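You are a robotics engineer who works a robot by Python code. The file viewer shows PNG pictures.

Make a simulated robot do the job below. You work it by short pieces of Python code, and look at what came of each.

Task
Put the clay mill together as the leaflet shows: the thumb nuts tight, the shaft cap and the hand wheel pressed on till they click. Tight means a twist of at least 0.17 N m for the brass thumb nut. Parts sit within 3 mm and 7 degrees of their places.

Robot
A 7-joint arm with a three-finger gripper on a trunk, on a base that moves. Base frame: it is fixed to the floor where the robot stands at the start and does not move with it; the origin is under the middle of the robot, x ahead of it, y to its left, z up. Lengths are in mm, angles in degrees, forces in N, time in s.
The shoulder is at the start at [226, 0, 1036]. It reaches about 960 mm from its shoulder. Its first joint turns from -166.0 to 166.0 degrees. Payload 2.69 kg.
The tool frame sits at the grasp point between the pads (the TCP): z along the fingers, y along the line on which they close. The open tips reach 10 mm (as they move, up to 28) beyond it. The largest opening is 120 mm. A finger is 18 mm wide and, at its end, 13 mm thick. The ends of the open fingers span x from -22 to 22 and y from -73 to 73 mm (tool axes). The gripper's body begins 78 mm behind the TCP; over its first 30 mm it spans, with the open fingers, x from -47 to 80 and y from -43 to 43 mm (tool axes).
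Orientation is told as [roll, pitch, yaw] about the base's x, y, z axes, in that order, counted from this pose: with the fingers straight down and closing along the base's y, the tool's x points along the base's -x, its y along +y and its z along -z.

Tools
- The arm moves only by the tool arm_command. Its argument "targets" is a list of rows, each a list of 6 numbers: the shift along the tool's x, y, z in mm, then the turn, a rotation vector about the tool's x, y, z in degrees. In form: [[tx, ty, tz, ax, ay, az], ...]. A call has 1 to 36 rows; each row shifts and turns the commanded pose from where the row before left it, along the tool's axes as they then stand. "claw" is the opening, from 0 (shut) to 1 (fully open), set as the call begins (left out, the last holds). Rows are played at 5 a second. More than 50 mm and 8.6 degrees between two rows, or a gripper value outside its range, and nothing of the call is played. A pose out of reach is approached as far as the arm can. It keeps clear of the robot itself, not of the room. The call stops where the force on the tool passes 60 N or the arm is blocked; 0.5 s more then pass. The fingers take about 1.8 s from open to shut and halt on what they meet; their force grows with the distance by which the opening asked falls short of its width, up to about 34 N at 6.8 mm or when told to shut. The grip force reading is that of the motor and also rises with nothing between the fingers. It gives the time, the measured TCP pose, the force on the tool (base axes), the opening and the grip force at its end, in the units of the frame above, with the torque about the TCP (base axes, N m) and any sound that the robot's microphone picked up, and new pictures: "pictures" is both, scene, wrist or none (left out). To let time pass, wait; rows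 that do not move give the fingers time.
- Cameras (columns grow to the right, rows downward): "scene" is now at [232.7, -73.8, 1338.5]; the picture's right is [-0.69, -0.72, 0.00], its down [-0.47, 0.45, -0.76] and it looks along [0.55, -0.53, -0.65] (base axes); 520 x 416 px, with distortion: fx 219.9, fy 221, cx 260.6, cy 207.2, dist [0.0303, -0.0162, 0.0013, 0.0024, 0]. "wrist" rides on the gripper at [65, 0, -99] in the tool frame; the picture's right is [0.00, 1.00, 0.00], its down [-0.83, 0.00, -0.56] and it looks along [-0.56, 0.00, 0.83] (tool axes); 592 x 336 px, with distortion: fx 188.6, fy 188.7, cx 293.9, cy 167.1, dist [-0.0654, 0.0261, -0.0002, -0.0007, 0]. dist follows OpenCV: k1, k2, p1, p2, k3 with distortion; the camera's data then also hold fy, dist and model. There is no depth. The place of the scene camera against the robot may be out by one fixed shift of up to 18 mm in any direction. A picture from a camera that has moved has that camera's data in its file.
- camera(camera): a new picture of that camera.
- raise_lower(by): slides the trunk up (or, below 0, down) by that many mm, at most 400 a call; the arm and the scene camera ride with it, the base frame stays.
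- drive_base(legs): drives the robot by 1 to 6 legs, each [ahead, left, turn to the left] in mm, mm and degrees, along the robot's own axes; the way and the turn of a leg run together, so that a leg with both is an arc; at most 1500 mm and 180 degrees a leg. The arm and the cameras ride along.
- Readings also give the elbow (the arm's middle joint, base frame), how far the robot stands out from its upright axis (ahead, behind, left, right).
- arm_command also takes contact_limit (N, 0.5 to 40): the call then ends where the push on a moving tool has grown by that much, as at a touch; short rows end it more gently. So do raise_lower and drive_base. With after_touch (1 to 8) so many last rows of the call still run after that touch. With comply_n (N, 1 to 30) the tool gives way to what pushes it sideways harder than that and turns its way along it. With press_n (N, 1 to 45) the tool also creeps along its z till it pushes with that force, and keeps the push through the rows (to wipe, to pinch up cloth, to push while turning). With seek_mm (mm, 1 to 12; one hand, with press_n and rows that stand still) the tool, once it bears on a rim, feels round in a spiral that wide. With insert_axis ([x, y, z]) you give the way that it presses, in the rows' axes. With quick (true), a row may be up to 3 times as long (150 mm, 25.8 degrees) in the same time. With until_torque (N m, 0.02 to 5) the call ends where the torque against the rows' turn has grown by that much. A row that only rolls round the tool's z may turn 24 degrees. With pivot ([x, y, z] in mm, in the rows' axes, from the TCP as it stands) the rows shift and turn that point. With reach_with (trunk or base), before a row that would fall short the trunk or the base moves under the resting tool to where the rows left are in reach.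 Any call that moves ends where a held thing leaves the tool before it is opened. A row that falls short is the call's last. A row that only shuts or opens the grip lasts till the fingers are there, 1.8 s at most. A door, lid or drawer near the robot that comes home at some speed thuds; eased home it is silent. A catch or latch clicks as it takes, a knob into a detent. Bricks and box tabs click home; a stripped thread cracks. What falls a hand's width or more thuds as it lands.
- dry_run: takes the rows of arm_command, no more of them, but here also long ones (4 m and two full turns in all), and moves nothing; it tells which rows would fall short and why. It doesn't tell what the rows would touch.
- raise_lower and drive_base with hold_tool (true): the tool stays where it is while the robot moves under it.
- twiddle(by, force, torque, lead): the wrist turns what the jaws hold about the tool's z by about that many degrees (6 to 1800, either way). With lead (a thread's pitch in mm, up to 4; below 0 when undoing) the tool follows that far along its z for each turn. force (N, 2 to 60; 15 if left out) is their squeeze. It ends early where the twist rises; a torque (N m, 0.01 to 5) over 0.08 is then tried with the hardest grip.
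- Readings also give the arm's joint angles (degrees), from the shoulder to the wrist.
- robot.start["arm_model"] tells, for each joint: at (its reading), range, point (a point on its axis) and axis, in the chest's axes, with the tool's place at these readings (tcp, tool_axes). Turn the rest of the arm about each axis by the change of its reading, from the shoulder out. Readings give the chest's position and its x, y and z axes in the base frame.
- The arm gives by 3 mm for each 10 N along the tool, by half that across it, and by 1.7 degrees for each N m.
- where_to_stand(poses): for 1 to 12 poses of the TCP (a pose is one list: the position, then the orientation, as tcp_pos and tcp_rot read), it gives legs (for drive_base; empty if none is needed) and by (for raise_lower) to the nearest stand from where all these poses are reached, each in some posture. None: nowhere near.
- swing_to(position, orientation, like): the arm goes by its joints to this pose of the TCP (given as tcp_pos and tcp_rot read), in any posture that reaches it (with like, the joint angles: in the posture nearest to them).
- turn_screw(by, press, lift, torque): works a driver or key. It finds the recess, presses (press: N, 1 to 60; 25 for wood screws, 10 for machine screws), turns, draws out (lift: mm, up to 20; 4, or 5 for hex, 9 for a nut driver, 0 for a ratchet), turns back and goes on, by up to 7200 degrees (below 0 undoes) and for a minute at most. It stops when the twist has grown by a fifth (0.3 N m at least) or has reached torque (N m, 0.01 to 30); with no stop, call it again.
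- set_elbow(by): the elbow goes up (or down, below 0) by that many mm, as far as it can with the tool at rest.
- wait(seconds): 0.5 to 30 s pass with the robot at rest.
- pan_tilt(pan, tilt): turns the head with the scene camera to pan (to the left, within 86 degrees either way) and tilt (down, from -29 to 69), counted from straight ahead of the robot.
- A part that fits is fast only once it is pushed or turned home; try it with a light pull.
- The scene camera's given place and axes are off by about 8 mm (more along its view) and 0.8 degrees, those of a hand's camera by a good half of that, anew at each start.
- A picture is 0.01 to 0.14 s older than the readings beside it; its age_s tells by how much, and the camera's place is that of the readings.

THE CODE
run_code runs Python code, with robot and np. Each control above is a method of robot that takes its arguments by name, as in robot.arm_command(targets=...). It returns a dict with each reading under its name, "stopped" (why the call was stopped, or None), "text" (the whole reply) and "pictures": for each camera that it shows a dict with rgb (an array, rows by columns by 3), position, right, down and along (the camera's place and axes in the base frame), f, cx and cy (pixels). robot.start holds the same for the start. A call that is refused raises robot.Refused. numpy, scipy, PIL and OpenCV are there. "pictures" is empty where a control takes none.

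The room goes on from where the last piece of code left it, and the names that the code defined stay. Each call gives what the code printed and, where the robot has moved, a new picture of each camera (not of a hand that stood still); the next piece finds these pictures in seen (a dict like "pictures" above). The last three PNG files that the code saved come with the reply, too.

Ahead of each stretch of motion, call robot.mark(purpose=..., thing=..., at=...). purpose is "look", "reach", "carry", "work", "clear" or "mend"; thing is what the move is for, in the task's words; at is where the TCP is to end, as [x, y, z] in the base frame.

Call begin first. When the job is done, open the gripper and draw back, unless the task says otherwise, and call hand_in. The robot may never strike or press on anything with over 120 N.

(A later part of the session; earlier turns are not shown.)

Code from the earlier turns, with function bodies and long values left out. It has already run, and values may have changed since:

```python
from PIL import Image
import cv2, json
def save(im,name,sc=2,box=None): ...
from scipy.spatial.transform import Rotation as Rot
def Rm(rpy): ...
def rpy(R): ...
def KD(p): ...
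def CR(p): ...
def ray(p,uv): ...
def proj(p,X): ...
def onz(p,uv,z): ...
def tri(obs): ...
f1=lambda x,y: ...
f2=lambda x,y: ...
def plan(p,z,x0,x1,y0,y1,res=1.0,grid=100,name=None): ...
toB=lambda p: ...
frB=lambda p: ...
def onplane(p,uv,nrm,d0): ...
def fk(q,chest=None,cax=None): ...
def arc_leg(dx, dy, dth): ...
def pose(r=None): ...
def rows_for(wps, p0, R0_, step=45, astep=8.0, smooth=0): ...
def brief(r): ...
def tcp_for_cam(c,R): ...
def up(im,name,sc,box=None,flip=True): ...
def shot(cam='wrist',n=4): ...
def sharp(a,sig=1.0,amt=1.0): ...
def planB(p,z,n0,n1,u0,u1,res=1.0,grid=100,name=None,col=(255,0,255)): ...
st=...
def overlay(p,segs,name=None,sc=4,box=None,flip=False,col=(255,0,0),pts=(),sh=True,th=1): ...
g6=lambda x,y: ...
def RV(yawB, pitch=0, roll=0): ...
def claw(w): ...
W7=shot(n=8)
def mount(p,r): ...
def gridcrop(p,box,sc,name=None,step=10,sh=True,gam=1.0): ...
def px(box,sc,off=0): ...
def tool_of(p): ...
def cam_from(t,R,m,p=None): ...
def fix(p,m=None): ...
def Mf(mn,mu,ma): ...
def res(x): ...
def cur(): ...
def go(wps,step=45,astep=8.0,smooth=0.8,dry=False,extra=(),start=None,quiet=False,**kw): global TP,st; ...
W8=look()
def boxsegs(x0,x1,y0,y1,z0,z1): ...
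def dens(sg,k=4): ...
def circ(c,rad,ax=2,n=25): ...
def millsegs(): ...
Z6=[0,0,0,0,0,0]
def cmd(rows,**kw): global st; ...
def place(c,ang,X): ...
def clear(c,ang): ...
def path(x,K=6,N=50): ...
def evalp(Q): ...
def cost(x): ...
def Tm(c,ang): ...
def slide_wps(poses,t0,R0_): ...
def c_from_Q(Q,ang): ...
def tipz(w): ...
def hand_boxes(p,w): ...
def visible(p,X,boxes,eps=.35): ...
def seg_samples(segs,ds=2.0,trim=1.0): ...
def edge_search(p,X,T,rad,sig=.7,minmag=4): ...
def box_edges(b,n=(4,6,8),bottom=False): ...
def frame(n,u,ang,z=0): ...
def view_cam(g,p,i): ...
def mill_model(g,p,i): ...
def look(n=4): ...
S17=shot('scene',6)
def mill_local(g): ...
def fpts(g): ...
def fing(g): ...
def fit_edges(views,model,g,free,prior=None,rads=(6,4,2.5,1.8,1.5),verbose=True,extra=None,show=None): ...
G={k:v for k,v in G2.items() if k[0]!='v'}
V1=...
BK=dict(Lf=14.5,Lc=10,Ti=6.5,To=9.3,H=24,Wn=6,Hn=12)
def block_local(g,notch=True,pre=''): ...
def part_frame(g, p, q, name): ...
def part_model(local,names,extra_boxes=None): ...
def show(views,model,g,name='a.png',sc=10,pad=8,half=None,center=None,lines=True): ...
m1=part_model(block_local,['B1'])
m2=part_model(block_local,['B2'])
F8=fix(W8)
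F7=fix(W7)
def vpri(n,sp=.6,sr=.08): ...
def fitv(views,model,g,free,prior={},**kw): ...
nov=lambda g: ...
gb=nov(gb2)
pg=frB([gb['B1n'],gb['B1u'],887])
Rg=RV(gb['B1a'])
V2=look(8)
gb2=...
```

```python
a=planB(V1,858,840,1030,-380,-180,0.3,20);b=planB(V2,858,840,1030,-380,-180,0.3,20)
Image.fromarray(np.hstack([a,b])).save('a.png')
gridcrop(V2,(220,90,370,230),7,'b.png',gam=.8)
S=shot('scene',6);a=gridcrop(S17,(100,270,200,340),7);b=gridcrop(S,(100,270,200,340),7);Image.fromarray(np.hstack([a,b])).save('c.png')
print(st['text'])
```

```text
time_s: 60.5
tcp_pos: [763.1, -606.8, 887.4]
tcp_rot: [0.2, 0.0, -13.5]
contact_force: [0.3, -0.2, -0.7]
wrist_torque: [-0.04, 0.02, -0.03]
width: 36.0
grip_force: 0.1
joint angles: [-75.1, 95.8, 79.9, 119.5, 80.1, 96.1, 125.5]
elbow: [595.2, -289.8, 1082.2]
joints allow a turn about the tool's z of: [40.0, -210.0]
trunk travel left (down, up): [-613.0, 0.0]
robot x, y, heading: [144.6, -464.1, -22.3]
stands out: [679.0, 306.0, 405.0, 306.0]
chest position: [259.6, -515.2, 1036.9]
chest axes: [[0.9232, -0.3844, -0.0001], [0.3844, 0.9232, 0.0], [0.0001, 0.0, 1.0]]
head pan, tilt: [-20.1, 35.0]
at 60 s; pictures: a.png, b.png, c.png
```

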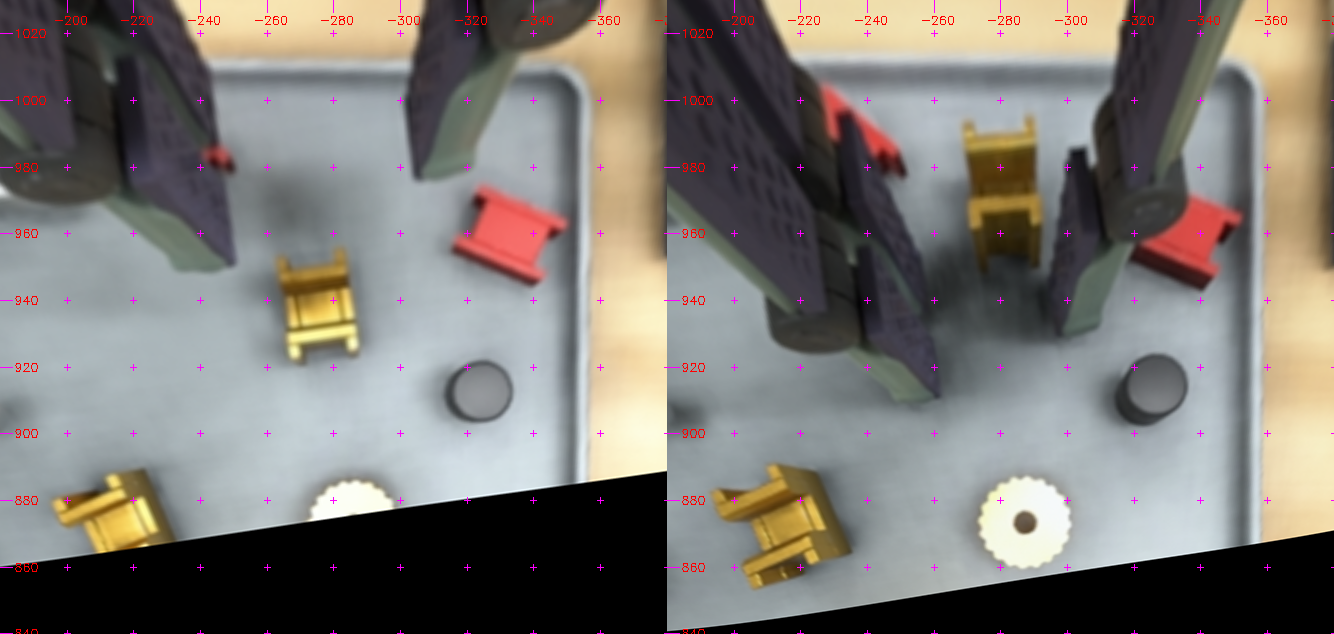

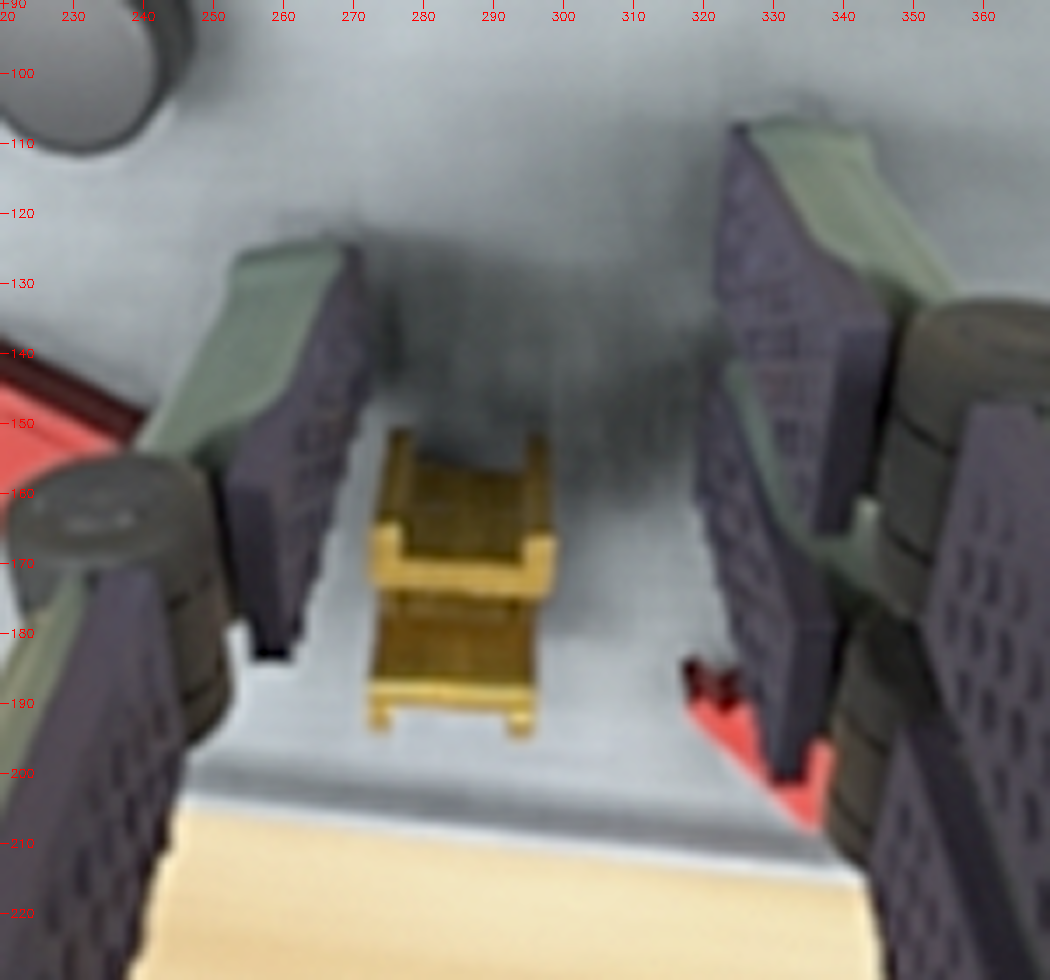

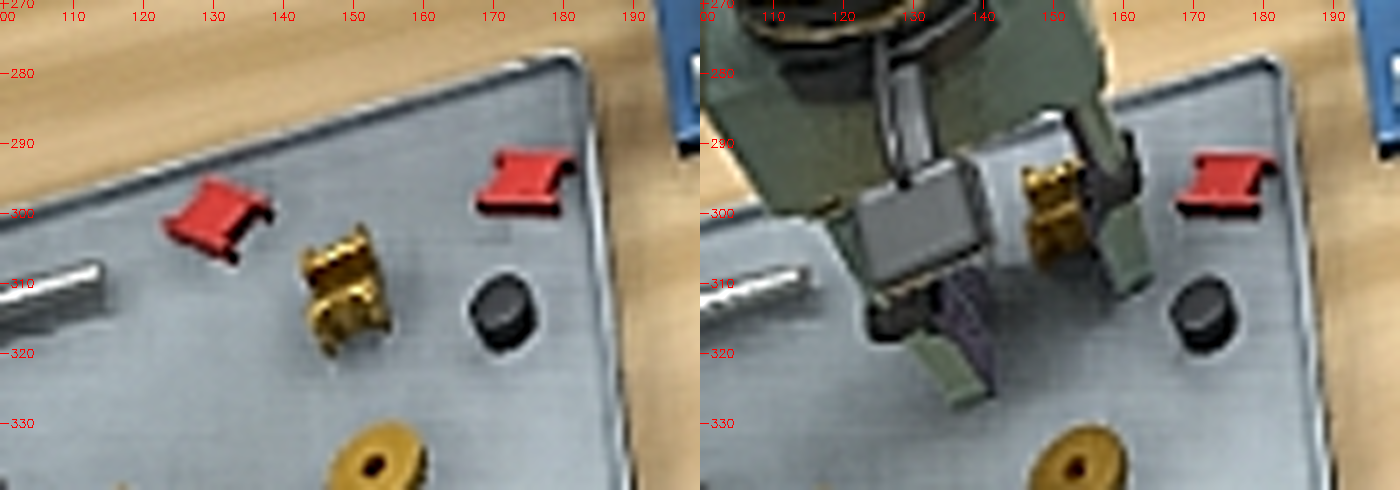

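```python
gb.update(B1n=965,B1u=-281,B1a=2)
gb3=fit_edges([V2],m1,gb,['B1n','B1u','B1a'],rads=(5,3,2,1.5))
gb3=fitv([V1,V2,F7],m2,dict(gb3,B2n=873,B2u=-219),['B2n','B2u','B2a'],rads=(4,3,2,1.5))
a=show([V2],m1,nov(gb3),None);b=show([V2],m2,nov(gb3),None);Image.fromarray(np.hstack([a,b])).save('a.png')
```

```text
n 140 med|r| 0.19 B1n=965.41(0.11) B1u=-281.49(0.06) B1a=4.19(0.31)
n 281 med|r| 0.21 B2n=872.85(0.43) B2u=-219.17(0.46) B2a=23.89(0.20)
at 60 s; pictures: a.png
```

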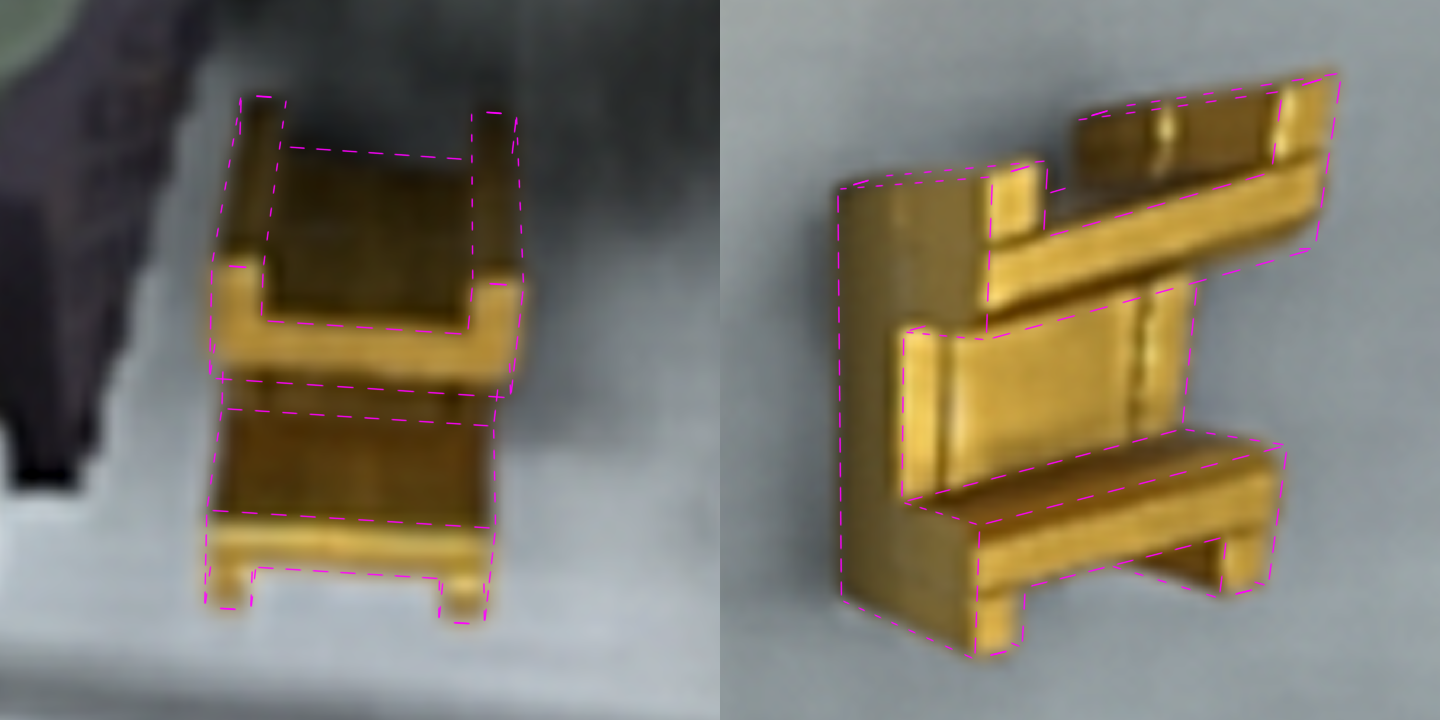

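```python
gb=nov(gb3)
pg=frB([gb['B1n'],gb['B1u'],887.5]);Rg=RV(gb['B1a'])
robot.mark(purpose="reach",thing="brass bearing block",at=list(pg))
r=go([(frB([941,-280.5,888]),Rg),(pg,Rg)],step=14,smooth=.4,claw=claw(29),contact_limit=4)
V3=look(6)
g3=fit_edges([V3],m1,gb,['B1n','B1u','B1a'],rads=(4,3,2,1.5))
def in_tool(p,X): return (np.array(X)-p['t'])@p['R']
loc=in_tool(V3,frB([g3['B1n'],g3['B1u'],gb['ztray']]));print('block in tool',loc)
if abs(loc[0])<2.5 and abs(loc[1])<3:
    r=cmd([Z6,Z6],claw=0)
    V4=look(6);V4['held']='B1'
    gh=dict(gb,hx=loc[0],hy=0,hz=loc[2],hrx=0,hry=0,hrz=0)
    gh=fit_edges([V4],m1,gh,['hx','hy','hz','hrx','hry','hrz'],prior=dict(hz=.5,hrx=1.,hry=1.),rads=(3,2,1.5))
    a=show([V3],m1,g3,None);b=show([V4],m1,gh,None);Image.fromarray(np.hstack([a,b])).save('a.png')
```

```text
t 62.1 B [ 966.58 -281.62  889.2 ] rot [-0.4, -0.1, -17.7] F [-0.3, 0.3, -0.1] T [-0.01, -0.02, 0.0] w 29.0 g 0.1 stop None
   q [-71.0, 95.6, 80.5, 113.8, 80.8, 95.9, 131.4] elbowB [ 684.65  -56.33 1081.2 ] chestz 1036.9 {"joints allow a turn about the tool's z of": [40.0, -250.0]}
   camTCP B [ 965.17 -281.29  888.74] err [-0.24  0.2   1.24] rot err [-0.41  0.14  0.07]
n 124 med|r| 0.20 B1n=964.95(0.11) B1u=-281.34(0.06) B1a=4.36(0.29)
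block in tool [ 0.22  0.24 35.11]
t 63.1 B [ 966.62 -281.71  889.2 ] rot [-0.4, -0.1, -17.7] F [-0.7, 0.0, -0.3] T [0.0, -0.03, 0.0] w 19.1 g 34.1 stop None
   q [-71.0, 95.6, 80.5, 113.8, 80.8, 95.9, 131.3] elbowB [ 684.65  -56.33 1081.2 ] chestz 1036.9 {'mean force': [-0.23, 0.32, -0.03], "joints allow a turn about the tool's z of": [40.0, -250.0]}
n 105 med|r| 0.23 hx=0.53(0.30) hy=-0.13(0.16) hz=34.83(0.40) hrx=-0.41(0.53) hry=0.70(0.64) hrz=0.09(0.35)
at 63 s; pictures: scene, wrist, a.png
```

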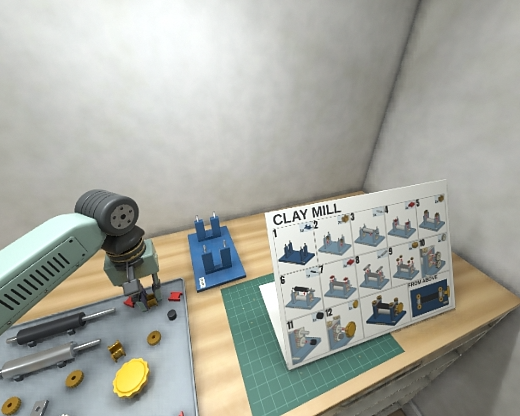

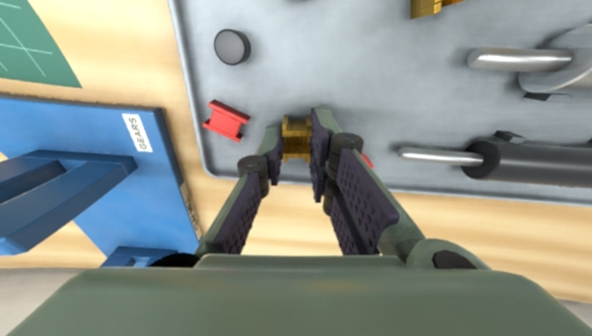

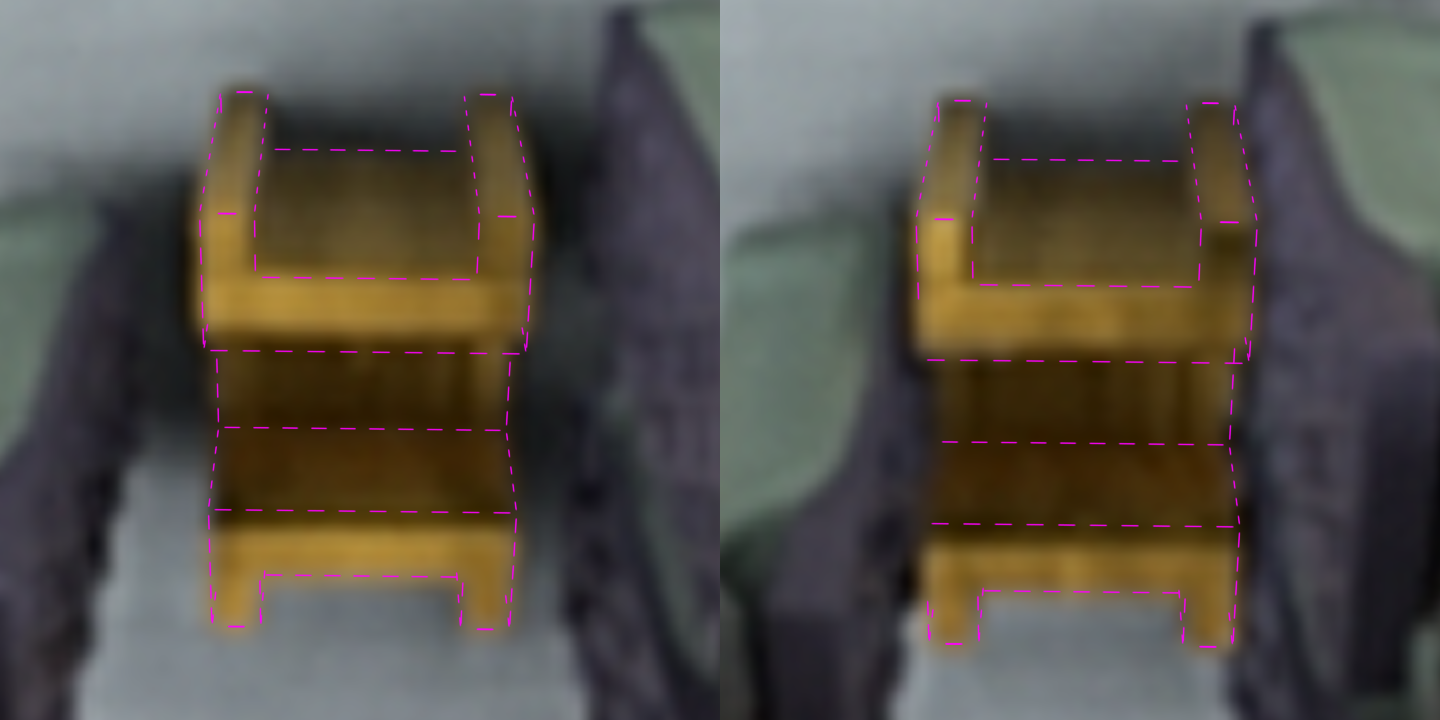

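```python
gb['Wn']=5.9;gh['Wn']=5.9
def T4(R,o): T=np.eye(4);T[:3,:3]=R;T[:3,3]=o;return T
def heldT(g): return T4(np.diag([1.,-1,-1])@Rot.from_euler('xyz',[g['hrx'],g['hry'],g['hrz']],degrees=True).as_matrix(),[g['hx'],g['hy'],g['hz']])
def millT(g=None):
    g=g or G;return T4(*frame(g['mn'],g['mu'],g['ma'],g.get('mz',0)))
def Rz(a): return Rot.from_euler('z',a,degrees=True).as_matrix()
def seatT(a,b,z,ang=90): return T4(Rz(ang),[a,b,z])     # part x along the mill's +b
EXTRA=[]   # boxes of parts already in the mill (mill frame)
def mill_model2(g,p,i):
    q=view_cam(g,p,i);R,o=frame(g['mn'],g['mu'],g['ma'],g.get('mz',0));e,bx=mill_local(g);X,T=seg_samples(e,trim=1.5)
    if g.get('side'):
        m=(np.sign(X[:,0])==g['side'])&(X[:,2]>g['zt']-g.get('topz',25));X,T=X[m],T[m]
    B=[(R,o,b) for b in bx+EXTRA]+hand_boxes(q,p['w'])+[(q['R'],q['t'],b) for b in p.get('hb',[])]
    B+=[(R,o,(sa*g['D']-3.6,sa*g['D']+3.6,sb*g['ws']-3.6,sb*g['ws']+3.6,g['zt'],g['zs'])) for sa in (-1,1) for sb in (-1,1)]
    return q,X@R.T+o,T@R.T,B
def fit_mill(p,side=None,rads=(5,3,2,1.5),verbose=True):
    g=dict(G);pr={f'v0_{k}':(0,s_) for k,s_ in zip((2,3,4),(.6,.12,.12))};g.update({k:0. for k in pr})
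    g=fit_edges([p],mill_model2,g,['mn','mu','ma']+list(pr),prior=pr,rads=rads,verbose=verbose,show=['mn','mu','ma','v0_2'])
    if side:
        g['side']=side;g=fit_edges([p],mill_model2,g,['mn','mu'],prior=dict(mn=.3,mu=.3),rads=(1.5,1.2),verbose=verbose)
    q=view_cam(g,p,0);return np.linalg.inv(T4(q['R'],q['t']))@millT(g),g
def held_in_mill(Tm_,Th,seat):
    E=np.linalg.inv(seat)@np.linalg.inv(Tm_)@Th
    print('held part vs seat: xyz',E[:3,3],'rot',Rot.from_matrix(E[:3,:3]).as_rotvec(degrees=True));return E
def tool_goal(Tm_,Th,seat): return Tm_@seat@np.linalg.inv(Th)
def relgo(Ts,**kw):
    # Ts: goals in the present tool frame
    t,R=cur();return go([(t+R@T[:3,3],R@T[:3,:3]) for T in Ts],start=(t,R),**kw)
def flat(T):   # tool pose with the tool straight down
    x=T[:3,0];return T[:3,3],RV(np.degrees(np.arctan2(-toB(x)[1],-toB(x)[0])))
Th=heldT(dict(gh,hrx=0,hry=0))
ph,Rh=flat(millT()@seatT(-G['D'],0,G['zt']+7)@np.linalg.inv(Th));print(toB(ph),rpy(Rh))
t0,R_=cur()
robot.mark(purpose="carry",thing="brass bearing block",at=list(ph-[0,0,70]))
wps=[(t0+[0,0,45],R_),(frB([1020,-340,1015]),RV(40)),(ph+[0,0,36],Rh),(ph,Rh)]
if go(wps,dry=True):
    r=go(wps,smooth=.6)
    V5=look(6);V5['hb']=[(-15,15,-10,10,12,36)]
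    Tm_,gm=fit_mill(V5,-1)
    V5['held']='B1';gh5=fit_edges([V5],m1,gh,['hx','hy','hz','hrx','hry','hrz'],prior=dict(hz=.3,hrx=.5,hry=.5),rads=(2,1.5))
    E=held_in_mill(Tm_,heldT(gh5),seatT(-G['D'],0,G['zt']))
    a=show([V5],mill_model2,gm,None,half=60,center=(297,125));b=show([V5],m1,gh5,None,half=60,center=(297,125));Image.fromarray(np.hstack([a,b])).save('a.png')
```

```text
[1130.92 -446.71  980.16] [ 0.    0.   68.15]
13 rows every row is in reach
t 66.3 B [1130.31 -448.75  977.  ] rot [-0.3, -0.3, 67.8] F [-0.2, 0.3, -0.3] T [-0.03, 0.03, -0.01] w 19.1 g 33.9 stop None
   q [-31.4, 110.7, 90.7, 71.4, 70.6, 95.9, 48.7] elbowB [ 841.4  -237.93 1162.5 ] chestz 1036.9 {"joints allow a turn about the tool's z of": [120.0, -220.0]}
   camTCP B [1132.42 -447.86  978.71] err [ 1.5  -1.14 -1.45] rot err [ 0.19 -0.38 -0.38]
n 228 med|r| 0.16 mn=1066.26(0.12) mu=-447.66(0.13) ma=-179.89(0.05) v0_2=-0.59(0.17)
n 30 med|r| 0.10 mn=1066.27(0.10) mu=-447.67(0.17)
n 124 med|r| 0.29 hx=0.35(0.20) hy=-0.13(0.14) hz=34.76(0.27) hrx=-0.22(0.40) hry=0.58(0.39) hrz=-0.00(0.38)
held part vs seat: xyz [0.45 0.64 5.03] rot [ 0.08  0.94 -0.34]
at 66 s; pictures: scene, wrist, a.png
```

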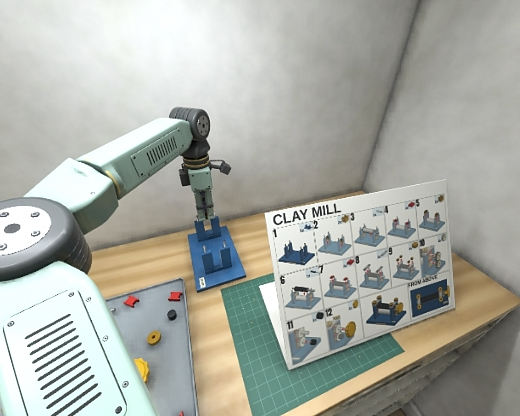

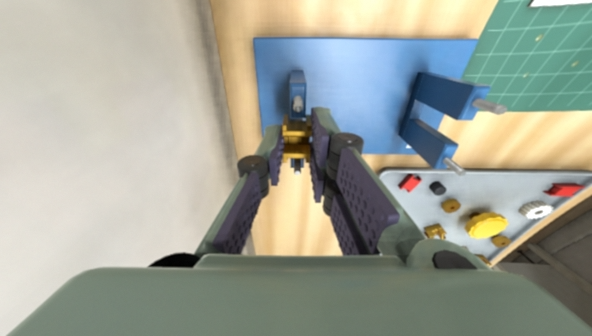

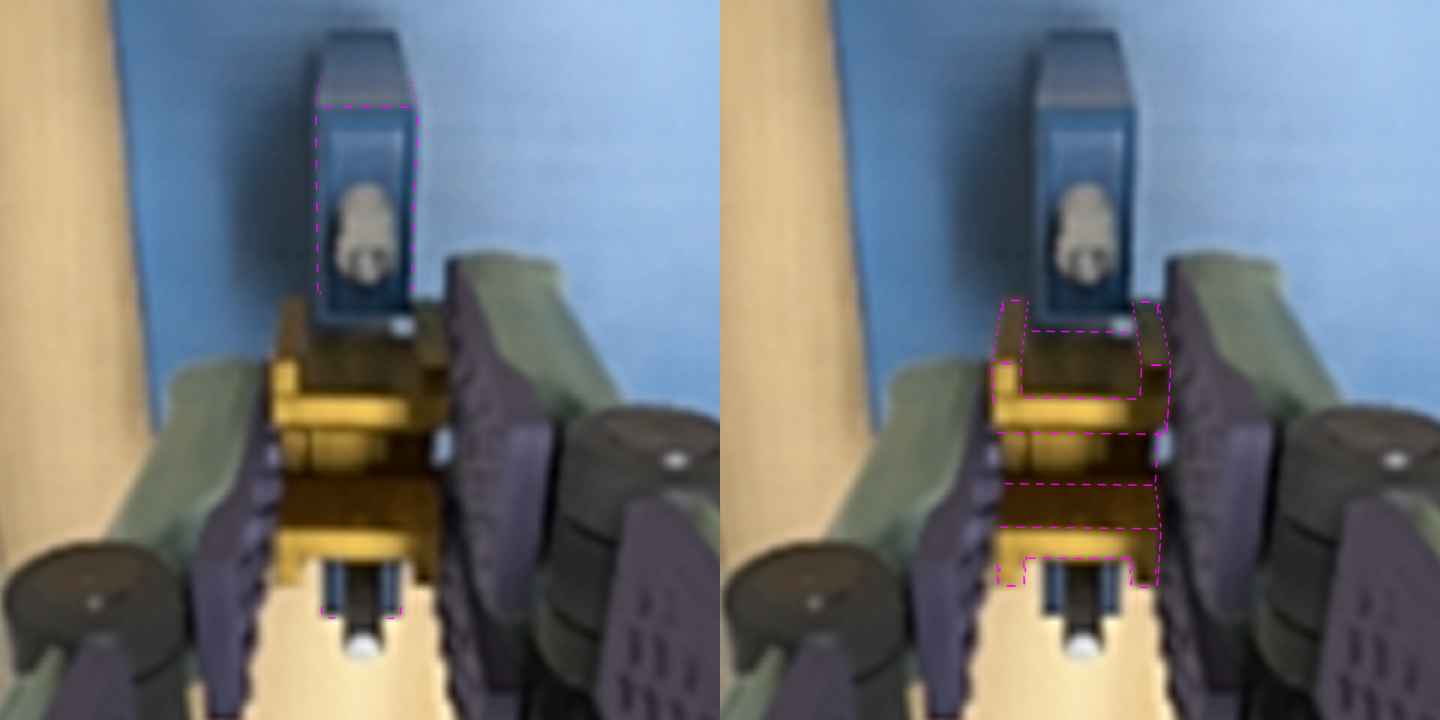

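```python
Th=heldT(dict(gh5,hrx=0,hry=.3))
r=relgo([tool_goal(Tm_,Th,seatT(-G['D'],0,G['zt']+z)) for z in (3,-12)],step=4,smooth=.2,contact_limit=4,extra=[Z6,Z6])
V6=look(4);V6['hb']=V5['hb']
Tm_,gm=fit_mill(V6,-1)
E=held_in_mill(Tm_,Th,seatT(-G['D'],0,G['zt']))
show([V6],mill_model2,gm,'a.png',half=60,center=(297,125));
```

```text
t 67.9 B [1131.25 -446.    961.6 ] rot [0.1, 0.6, 68.4] F [-1.8, 0.6, -0.5] T [0.0, 0.05, -0.01] w 19.1 g 34.0 stop None
   q [-32.2, 109.2, 91.0, 72.5, 70.8, 94.4, 48.1] elbowB [ 839.64 -229.58 1154.9 ] chestz 1036.9 {'mean force': [-0.91, 0.84, -0.54], "joints allow a turn about the tool's z of": [120.0, -220.0]}
   camTCP B [1131.79 -446.62  962.5 ] err [-0.17  0.4   0.82] rot err [-0.23  0.29  0.24]
n 238 med|r| 0.19 mn=1065.72(0.09) mu=-448.37(0.10) ma=-179.82(0.05) v0_2=-1.08(0.15)
n 46 med|r| 0.16 mn=1065.73(0.08) mu=-448.41(0.14)
held part vs seat: xyz [ -0.83   0.31 -11.66] rot [-0.12 -0.36  0.17]
at 68 s; pictures: scene, wrist, a.png
```

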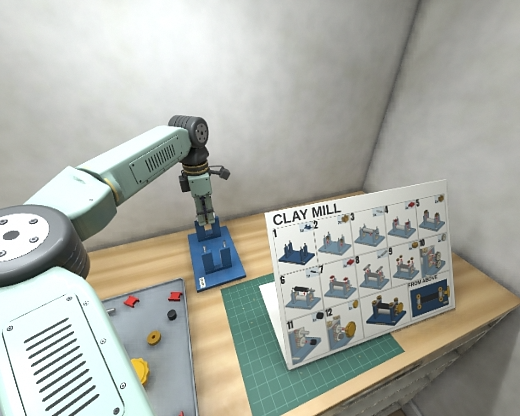

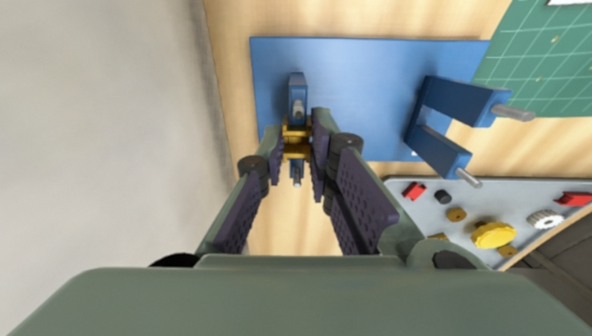

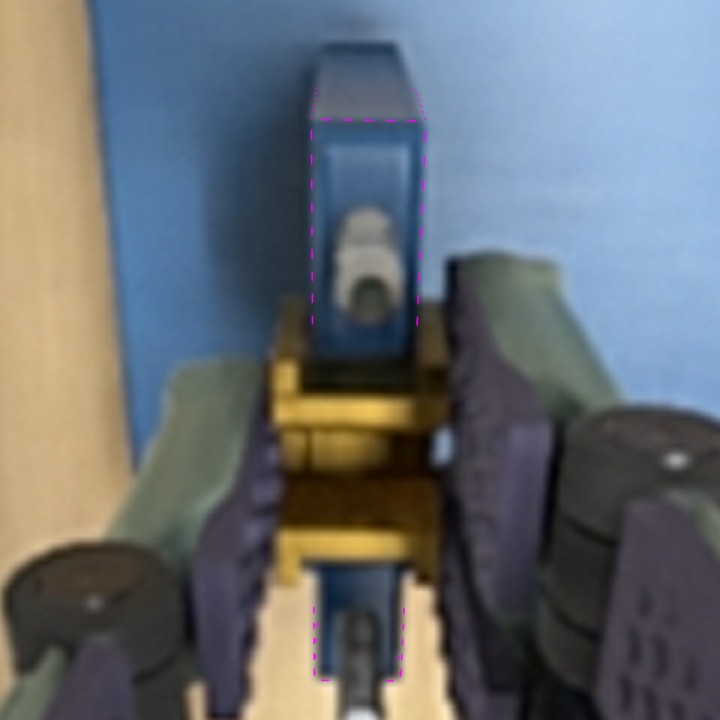

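```python
r=relgo([tool_goal(Tm_,Th,seatT(-G['D'],-0.2,z)) for z in (G['zt']-25,G['zb']-3)],step=5,smooth=.2,contact_limit=5)
V7=look(4);V7['hb']=V5['hb']
Tm_,gm=fit_mill(V7,-1)
E=held_in_mill(Tm_,Th,seatT(-G['D'],0,G['zb']))
show([V7],mill_model2,gm,'a.png',half=80,center=(297,135));
```

```text
t 71.1 B [1129.84 -446.79  910.  ] rot [-0.1, 0.3, 68.3] F [0.9, 1.5, 0.7] T [0.02, -0.02, 0.0] w 19.1 g 34.0 stop stopped in row 12: the force on the tool changed by as much as was asked; the commanded pose now lies on the row's line, as far along as the tool got
   q [-33.1, 105.9, 93.7, 76.5, 73.8, 90.1, 46.2] elbowB [ 844.56 -224.14 1133.  ] chestz 1036.9 {"joints allow a turn about the tool's z of": [120.0, -220.0], 'stopped in row 12': "the force on the tool changed by as much as was asked; the commanded pose now lies on the row's line, as far along as the tool got"}
   camTCP B [1130.61 -446.69  910.71] err [-0.73  0.79  3.19] rot err [ 0.17 -0.3   0.14]
n 255 med|r| 0.24 mn=1065.52(0.04) mu=-447.89(0.05) ma=-179.78(0.04) v0_2=-0.32(0.12)
n 61 med|r| 0.28 mn=1065.48(0.05) mu=-448.05(0.13)
held part vs seat: xyz [-0.71 -0.39  0.95] rot [0.28 0.22 0.1 ]
at 71 s; pictures: scene, wrist, a.png
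```

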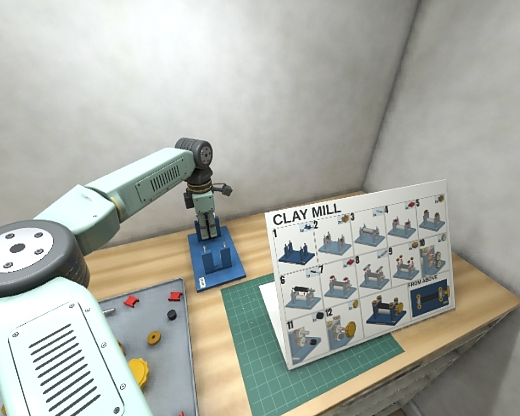

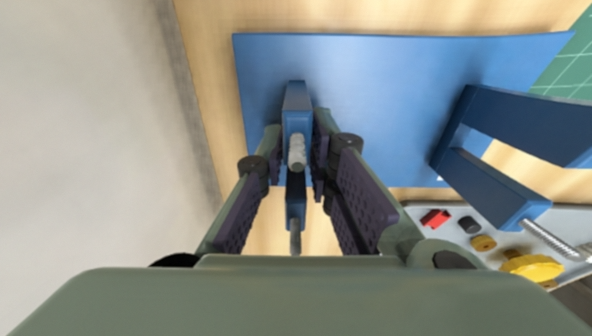

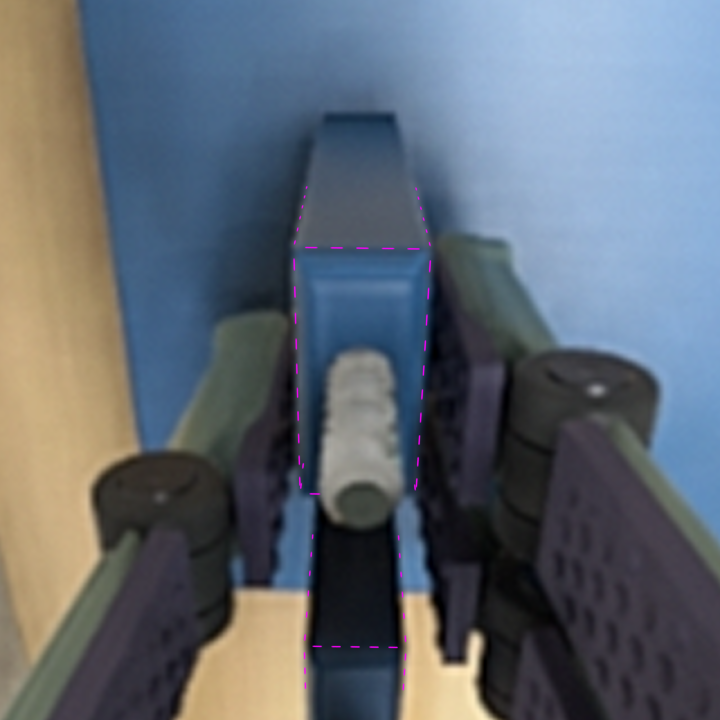

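```python
G.update(mn=1065.7,mu=-447.9,ma=-179.8);MP=[G['mn'],G['mu'],G['ma']];M=Mf(*MP)
def release_and_go(wps,w_open,thing,nxt,at,up=1000,w_next=None,**kw):
    t0,R_=cur()
    robot.mark(purpose="clear",thing=thing,at=[t0[0],t0[1],up])
    robot.arm_command(targets=[Z6],claw=claw(w_open))
    robot.mark(purpose="reach",thing=nxt,at=list(at))
    return go([(np.array([t0[0],t0[1],up+12]),R_)]+wps,start=(t0,R_),smooth=.45,**({'claw':claw(w_next)} if w_next else {}),**kw)
def pick_block(nm,hover_pic,ztcp=887.2,w=30):
    global gb
    md=part_model(block_local,[nm])
    gb=fit_edges([hover_pic],md,gb,[nm+'n',nm+'u',nm+'a'],rads=(6,4,2.5,1.5))
    return md
pg=frB([gb['B2n'],gb['B2u'],887.2]);Rg=RV(gb['B2a'])
r=release_and_go([(frB([1010,-350,1005]),RV(65)),(pg+[0,0,62]+Rg@[-12,0,0],Rg),(pg+[0,0,32],Rg)],30,"brass bearing block","second brass bearing block",pg)
V8=look(6)
md=pick_block('B2',V8)
show([V8],md,gb,'a.png');
```

```text
t 75.5 B [ 874.46 -217.78  918.5 ] rot [0.0, -0.1, 1.6] F [0.6, 0.5, -0.5] T [0.01, 0.06, -0.01] w 29.5 g 0.0 stop None
   q [-89.8, 98.6, 75.5, 125.0, 74.5, 96.7, 118.6] elbowB [ 571.99  -28.4  1103.4 ] chestz 1039.1 {"joints allow a turn about the tool's z of": [50.0, -110.0]}
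   camTCP B [ 874.44 -217.46  917.97] err [ 1.59  1.71 -1.23] rot err [ 0.13  0.07 -0.37]
n 156 med|r| 0.17 B2n=873.09(0.10) B2u=-219.07(0.07) B2a=23.72(0.31)
at 75 s; pictures: scene, wrist, a.png
```

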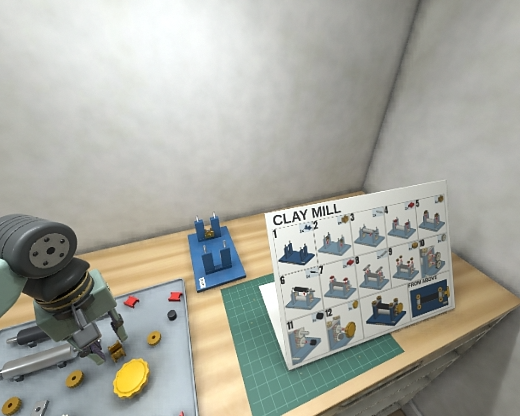

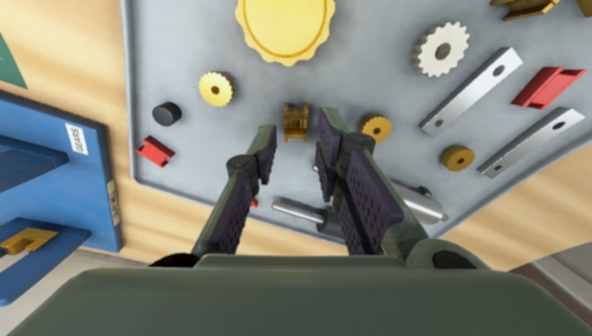

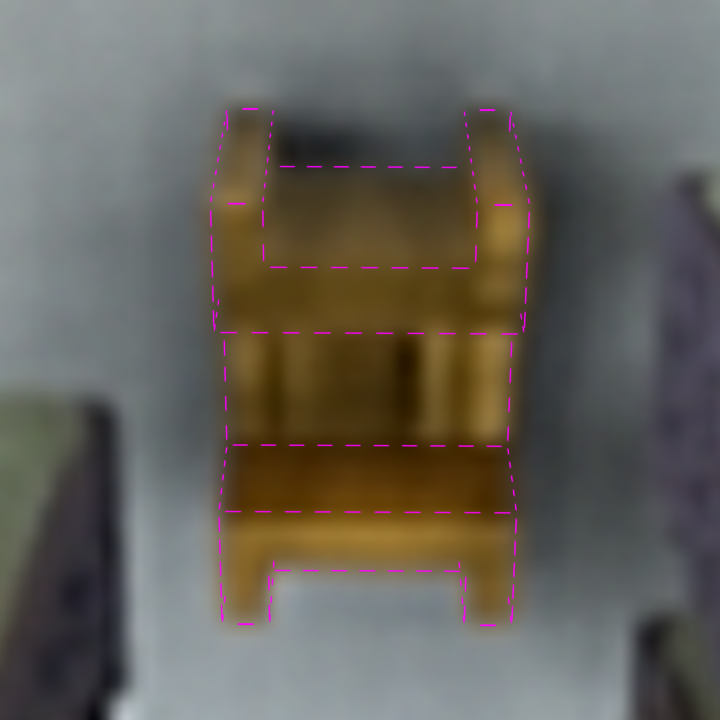

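```python
HK=['hx','hy','hz','hrx','hry','hrz']
def grasp(nm,md,g,ztcp,tol=(2.5,3),step=16,cl=0,hrz=0):
    pg=frB([g[nm+'n'],g[nm+'u'],ztcp]);Rg=RV(g[nm+'a'])
    go([(pg+[0,0,14],Rg),(pg,Rg)],step=step,smooth=.3,contact_limit=5)
    Va=look(4);g3=fit_edges([Va],md,g,[nm+'n',nm+'u',nm+'a'],rads=(4,3,2,1.5))
    loc=in_tool(Va,frB([g3[nm+'n'],g3[nm+'u'],g3.get(nm+'z',g['ztray'])]));print('part in tool',loc,'fit',round(g3['_r'],2))
    if st['stopped'] or abs(loc[0])>tol[0] or abs(loc[1])>tol[1] or g3['_r']>.45:
        show([Va],md,g3,'a.png',pad=25);raise RuntimeError('part not where expected')
    cmd([Z6,Z6],claw=cl)
    Vb=look(4);Vb['held']=nm
    gh=dict(g,hx=loc[0],hy=0,hz=loc[2],hrx=0,hry=0,hrz=hrz)
    gh=fit_edges([Vb],md,gh,HK,prior=dict(hz=.4,hrx=.7,hry=.7),rads=(3,2,1.5))
    return gh,Va,Vb
def hover_check(nm,md,gh,side,seat,hb,pic='a.png',half=60):
    V=look(6);V['hb']=hb
    Tm_,gm=fit_mill(V,side)
    V['held']=nm;g2=fit_edges([V],md,gh,HK,prior=dict(hz=.3,hrx=.5,hry=.5),rads=(2,1.5))
    E=held_in_mill(Tm_,heldT(g2),seat)
    a=show([V],mill_model2,gm,None,half=half,center=(297,130));b=show([V],md,g2,None,half=half,center=(297,130));Image.fromarray(np.hstack([a,b])).save(pic)
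    return V,Tm_,g2,E
gh,Va,Vb=grasp('B2',md,gb,887.2)
Th=heldT(dict(gh,hrx=0,hry=0))
ph,Rh=flat(millT()@seatT(G['D'],0,G['zt']+7)@np.linalg.inv(Th))
t0,R_=cur()
robot.mark(purpose="carry",thing="brass bearing block",at=list(ph-[0,0,70]))
r=go([(t0+[0,0,55],R_),(frB([940,-340,1012]),RV(55)),(ph+[0,0,36],Rh),(ph,Rh)],smooth=.6)
HBB=[(-15,15,-10,10,12,36)]
V,Tm_,gh5,E=hover_check('B2',md,gh,1,seatT(G['D'],0,G['zt']),HBB)
```

```text
t 77.1 B [ 871.85 -220.13  885.8 ] rot [0.1, 0.0, 1.7] F [-0.4, -0.1, -0.4] T [-0.04, -0.01, -0.02] w 29.5 g 0.1 stop None
   q [-90.0, 96.6, 79.3, 127.0, 78.3, 94.7, 117.6] elbowB [ 571.08  -23.48 1085.9 ] chestz 1039.1 {"joints allow a turn about the tool's z of": [50.0, -150.0]}
   camTCP B [ 872.48 -220.03  886.79] err [-0.61 -0.96 -0.41] rot err [ 0.13  0.23 -0.15]
n 150 med|r| 0.26 B2n=873.65(0.10) B2u=-219.36(0.07) B2a=23.88(0.29)
part in tool [-1.47  0.07 33.15] fit 0.33
t 78.0 B [ 871.81 -220.04  885.8 ] rot [0.3, 0.1, 2.2] F [-0.4, 0.4, 0.0] T [0.0, 0.01, 0.01] w 19.4 g 33.8 stop None
   q [-90.0, 96.6, 79.4, 127.0, 78.2, 94.6, 117.2] elbowB [ 570.7   -22.01 1088.8 ] chestz 1039.1 {'mean force': [-0.01, 0.29, 0.08], "joints allow a turn about the tool's z of": [50.0, -150.0]}
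n 141 med|r| 0.20 hx=-1.75(0.25) hy=-0.23(0.15) hz=32.98(0.34) hrx=0.12(0.46) hry=0.57(0.51) hrz=-0.09(0.33)
t 80.7 B [1000.31 -449.73  979.7 ] rot [-0.2, 0.0, 68.0] F [-0.3, 0.2, -0.2] T [-0.01, -0.02, -0.02] w 19.4 g 33.8 stop None
   q [-47.5, 111.6, 80.2, 102.7, 66.9, 94.1, 31.6] elbowB [ 784.16 -161.94 1177.8 ] chestz 1038.2 {"joints allow a turn about the tool's z of": [140.0, -210.0]}
   camTCP B [1002.75 -449.45  981.92] err [3.1  0.43 3.61] rot err [-0.13 -0.26 -0.41]
n 239 med|r| 0.20 mn=1065.71(0.14) mu=-448.15(0.14) ma=-179.64(0.06) v0_2=-0.74(0.18)
n 29 med|r| 0.17 mn=1065.73(0.12) mu=-448.08(0.19)
n 135 med|r| 0.26 hx=-1.91(0.19) hy=-0.24(0.12) hz=32.88(0.26) hrx=0.12(0.37) hry=0.85(0.37) hrz=-0.36(0.33)
held part vs seat: xyz [-0.91  3.25  9.98] rot [ 0.41  0.81 -0.84]
at 81 s; pictures: scene, wrist, a.png
```

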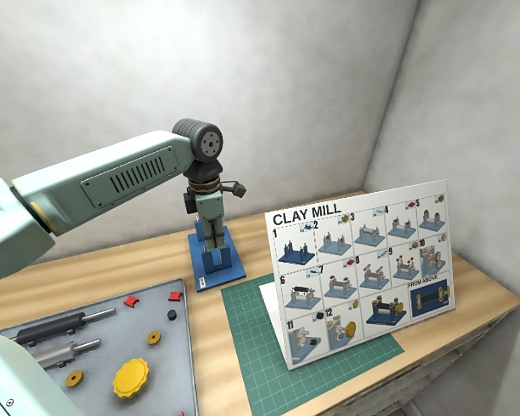

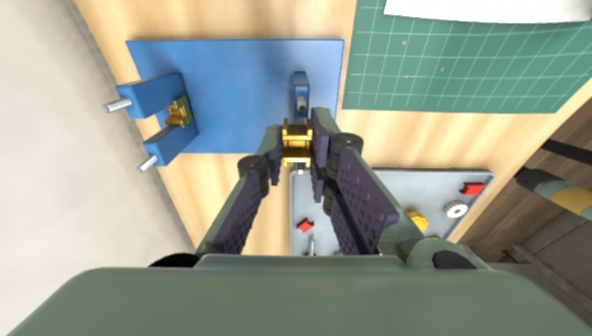

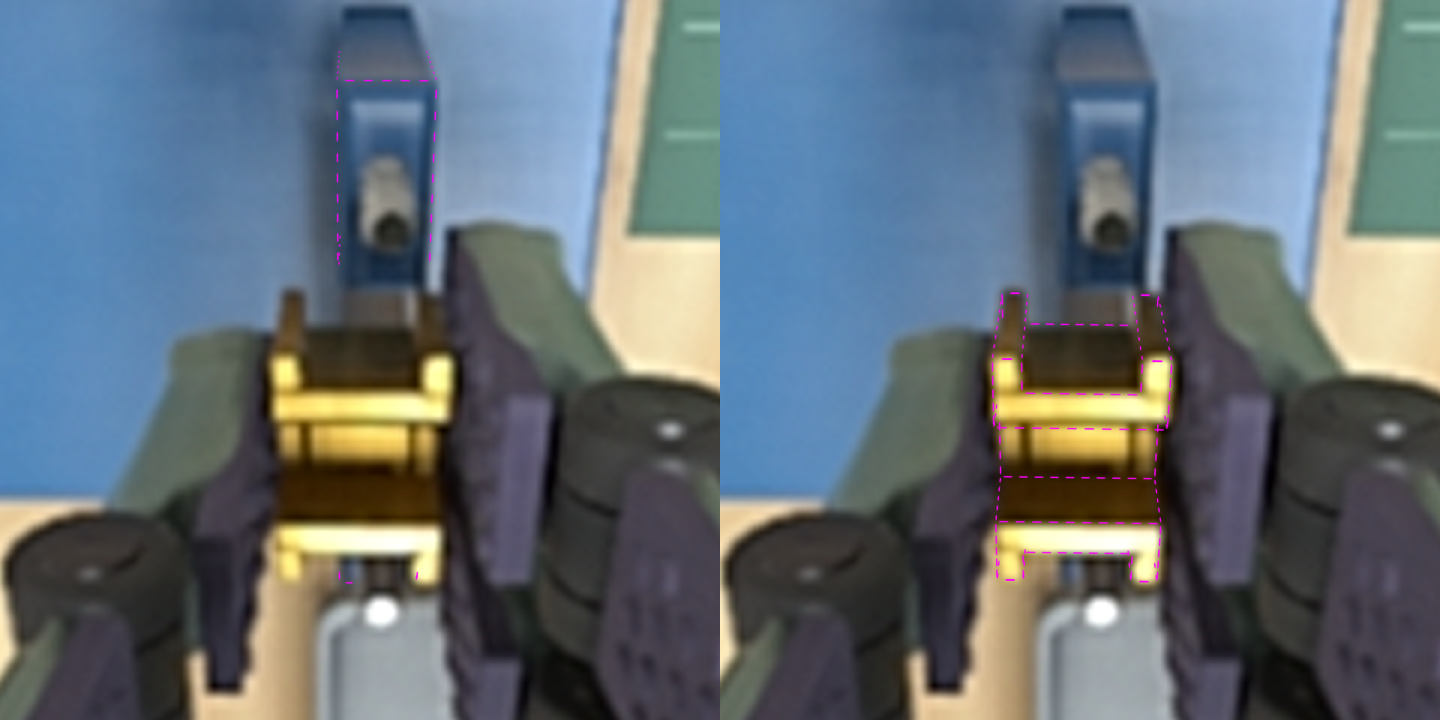

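```python
def align(Tm_,Th,side,seatf,z,hb,tol=1.0,tries=3,step=6):
    for k in range(tries):
        relgo([tool_goal(Tm_,Th,seatf(z))],step=step,contact_limit=4,quiet=True)
        V=look(3);V['hb']=hb;Tm_,gm=fit_mill(V,side,verbose=False)
        E=held_in_mill(Tm_,Th,seatf(0))
        if st['stopped']: print(st['stopped']);break
        if np.abs(E[:2,3]).max()<tol: break
    return Tm_,gm,V,E
def push_down(Tm_,Th,side,seatf,zs,hb,lim=5,step=5,**kw):
    r=relgo([tool_goal(Tm_,Th,seatf(z)) for z in zs],step=step,smooth=.2,contact_limit=lim,**kw)
    V=look(3);V['hb']=hb;Tm_,gm=fit_mill(V,side,verbose=False)
    E=held_in_mill(Tm_,Th,seatf(0));return Tm_,gm,V,E
Th=heldT(dict(gh5,hrx=0,hry=.3))
sf=lambda z:seatT(G['D'],0,G['zt']+z)
Tm_,gm,V,E=align(Tm_,Th,1,sf,2.5,HBB,tol=1.3)
Tm_,gm,V,E=push_down(Tm_,Th,1,sf,[1,G['zb']-G['zt']-3],HBB)
show([V],mill_model2,gm,'a.png',half=80,center=(297,135));
```

```text
held part vs seat: xyz [ 1.03 -0.27  2.31] rot [-0.29 -0.11  0.14]
t 85.1 B [ 997.73 -450.55  906.8 ] rot [-0.2, 0.0, 68.9] F [1.8, 2.1, -1.5] T [0.06, -0.03, -0.06] w 19.4 g 34.2 stop stopped in row 14: the force on the tool changed by as much as was asked; the commanded pose now lies on the row's line, as far along as the tool got
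   q [-47.9, 106.9, 86.5, 108.0, 73.1, 87.9, 28.2] elbowB [ 794.37 -153.83 1143.4 ] chestz 1038.0 {"joints allow a turn about the tool's z of": [140.0, -200.0], 'stopped in row 14': "the force on the tool changed by as much as was asked; the commanded pose now lies on the row's line, as far along as the tool got"}
   camTCP B [ 999.78 -448.23  908.04] err [1.68 0.93 3.17] rot err [ 0.05 -0.36  0.13]
held part vs seat: xyz [ -0.99  -0.19 -63.44] rot [0.25 0.22 0.14]
at 85 s; pictures: scene, wrist, a.png
```

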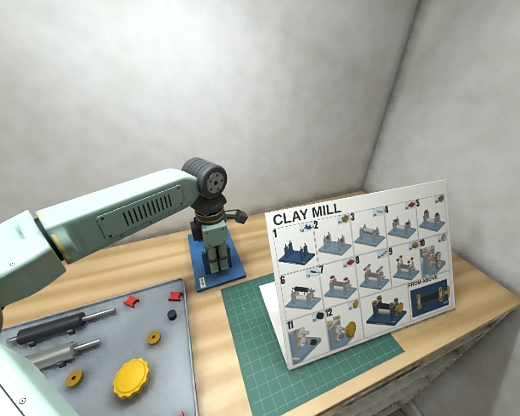

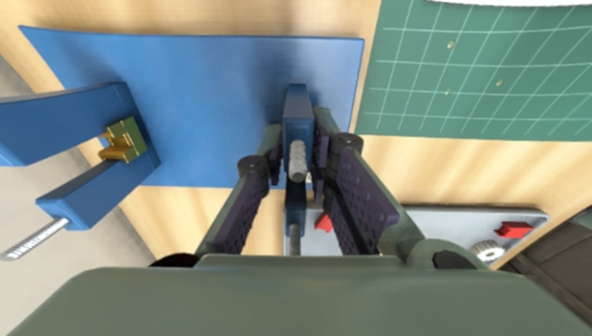

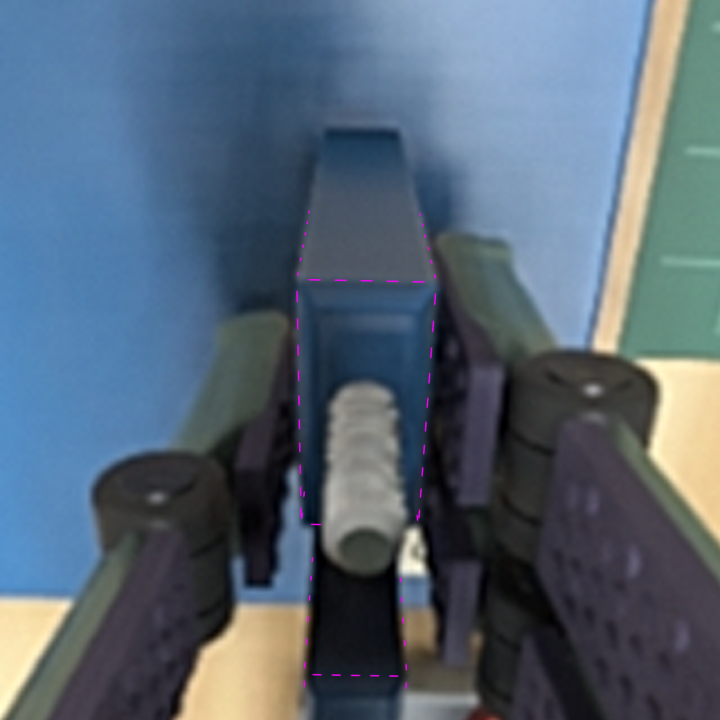

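```python
pg=frB([904,-79,890]);Rg=RV(90)
r=release_and_go([(frB([940,-200,1000]),Rg),(pg+[0,0,70],Rg),(pg+[0,0,42],Rg)],30,"brass bearing block","steel roller",pg,w_next=48)
V9=look(8)
gridcrop(V9,(200,0,400,220),5,'a.png');planB(V9,871,840,1020,-230,40,0.25,20,'b.png');
```

```text
t 88.9 B [901.72 -80.25 932.5 ] rot [0.1, 0.4, 67.9] F [-0.1, 0.1, -0.5] T [-0.02, 0.01, 0.01] w 48.4 g 0.1 stop None
   q [-93.6, 100.7, 78.8, 104.9, 76.2, 97.8, 76.3] elbowB [ 550.33  -26.58 1111.3 ] chestz 1036.6 {"joints allow a turn about the tool's z of": [90.0, -120.0]}
   camTCP B [902.75 -79.45 931.78] err [-1.25 -0.45 -0.22] rot err [-0.53  0.27 -0.31]
at 89 s; pictures: scene, wrist, a.png, b.png
```

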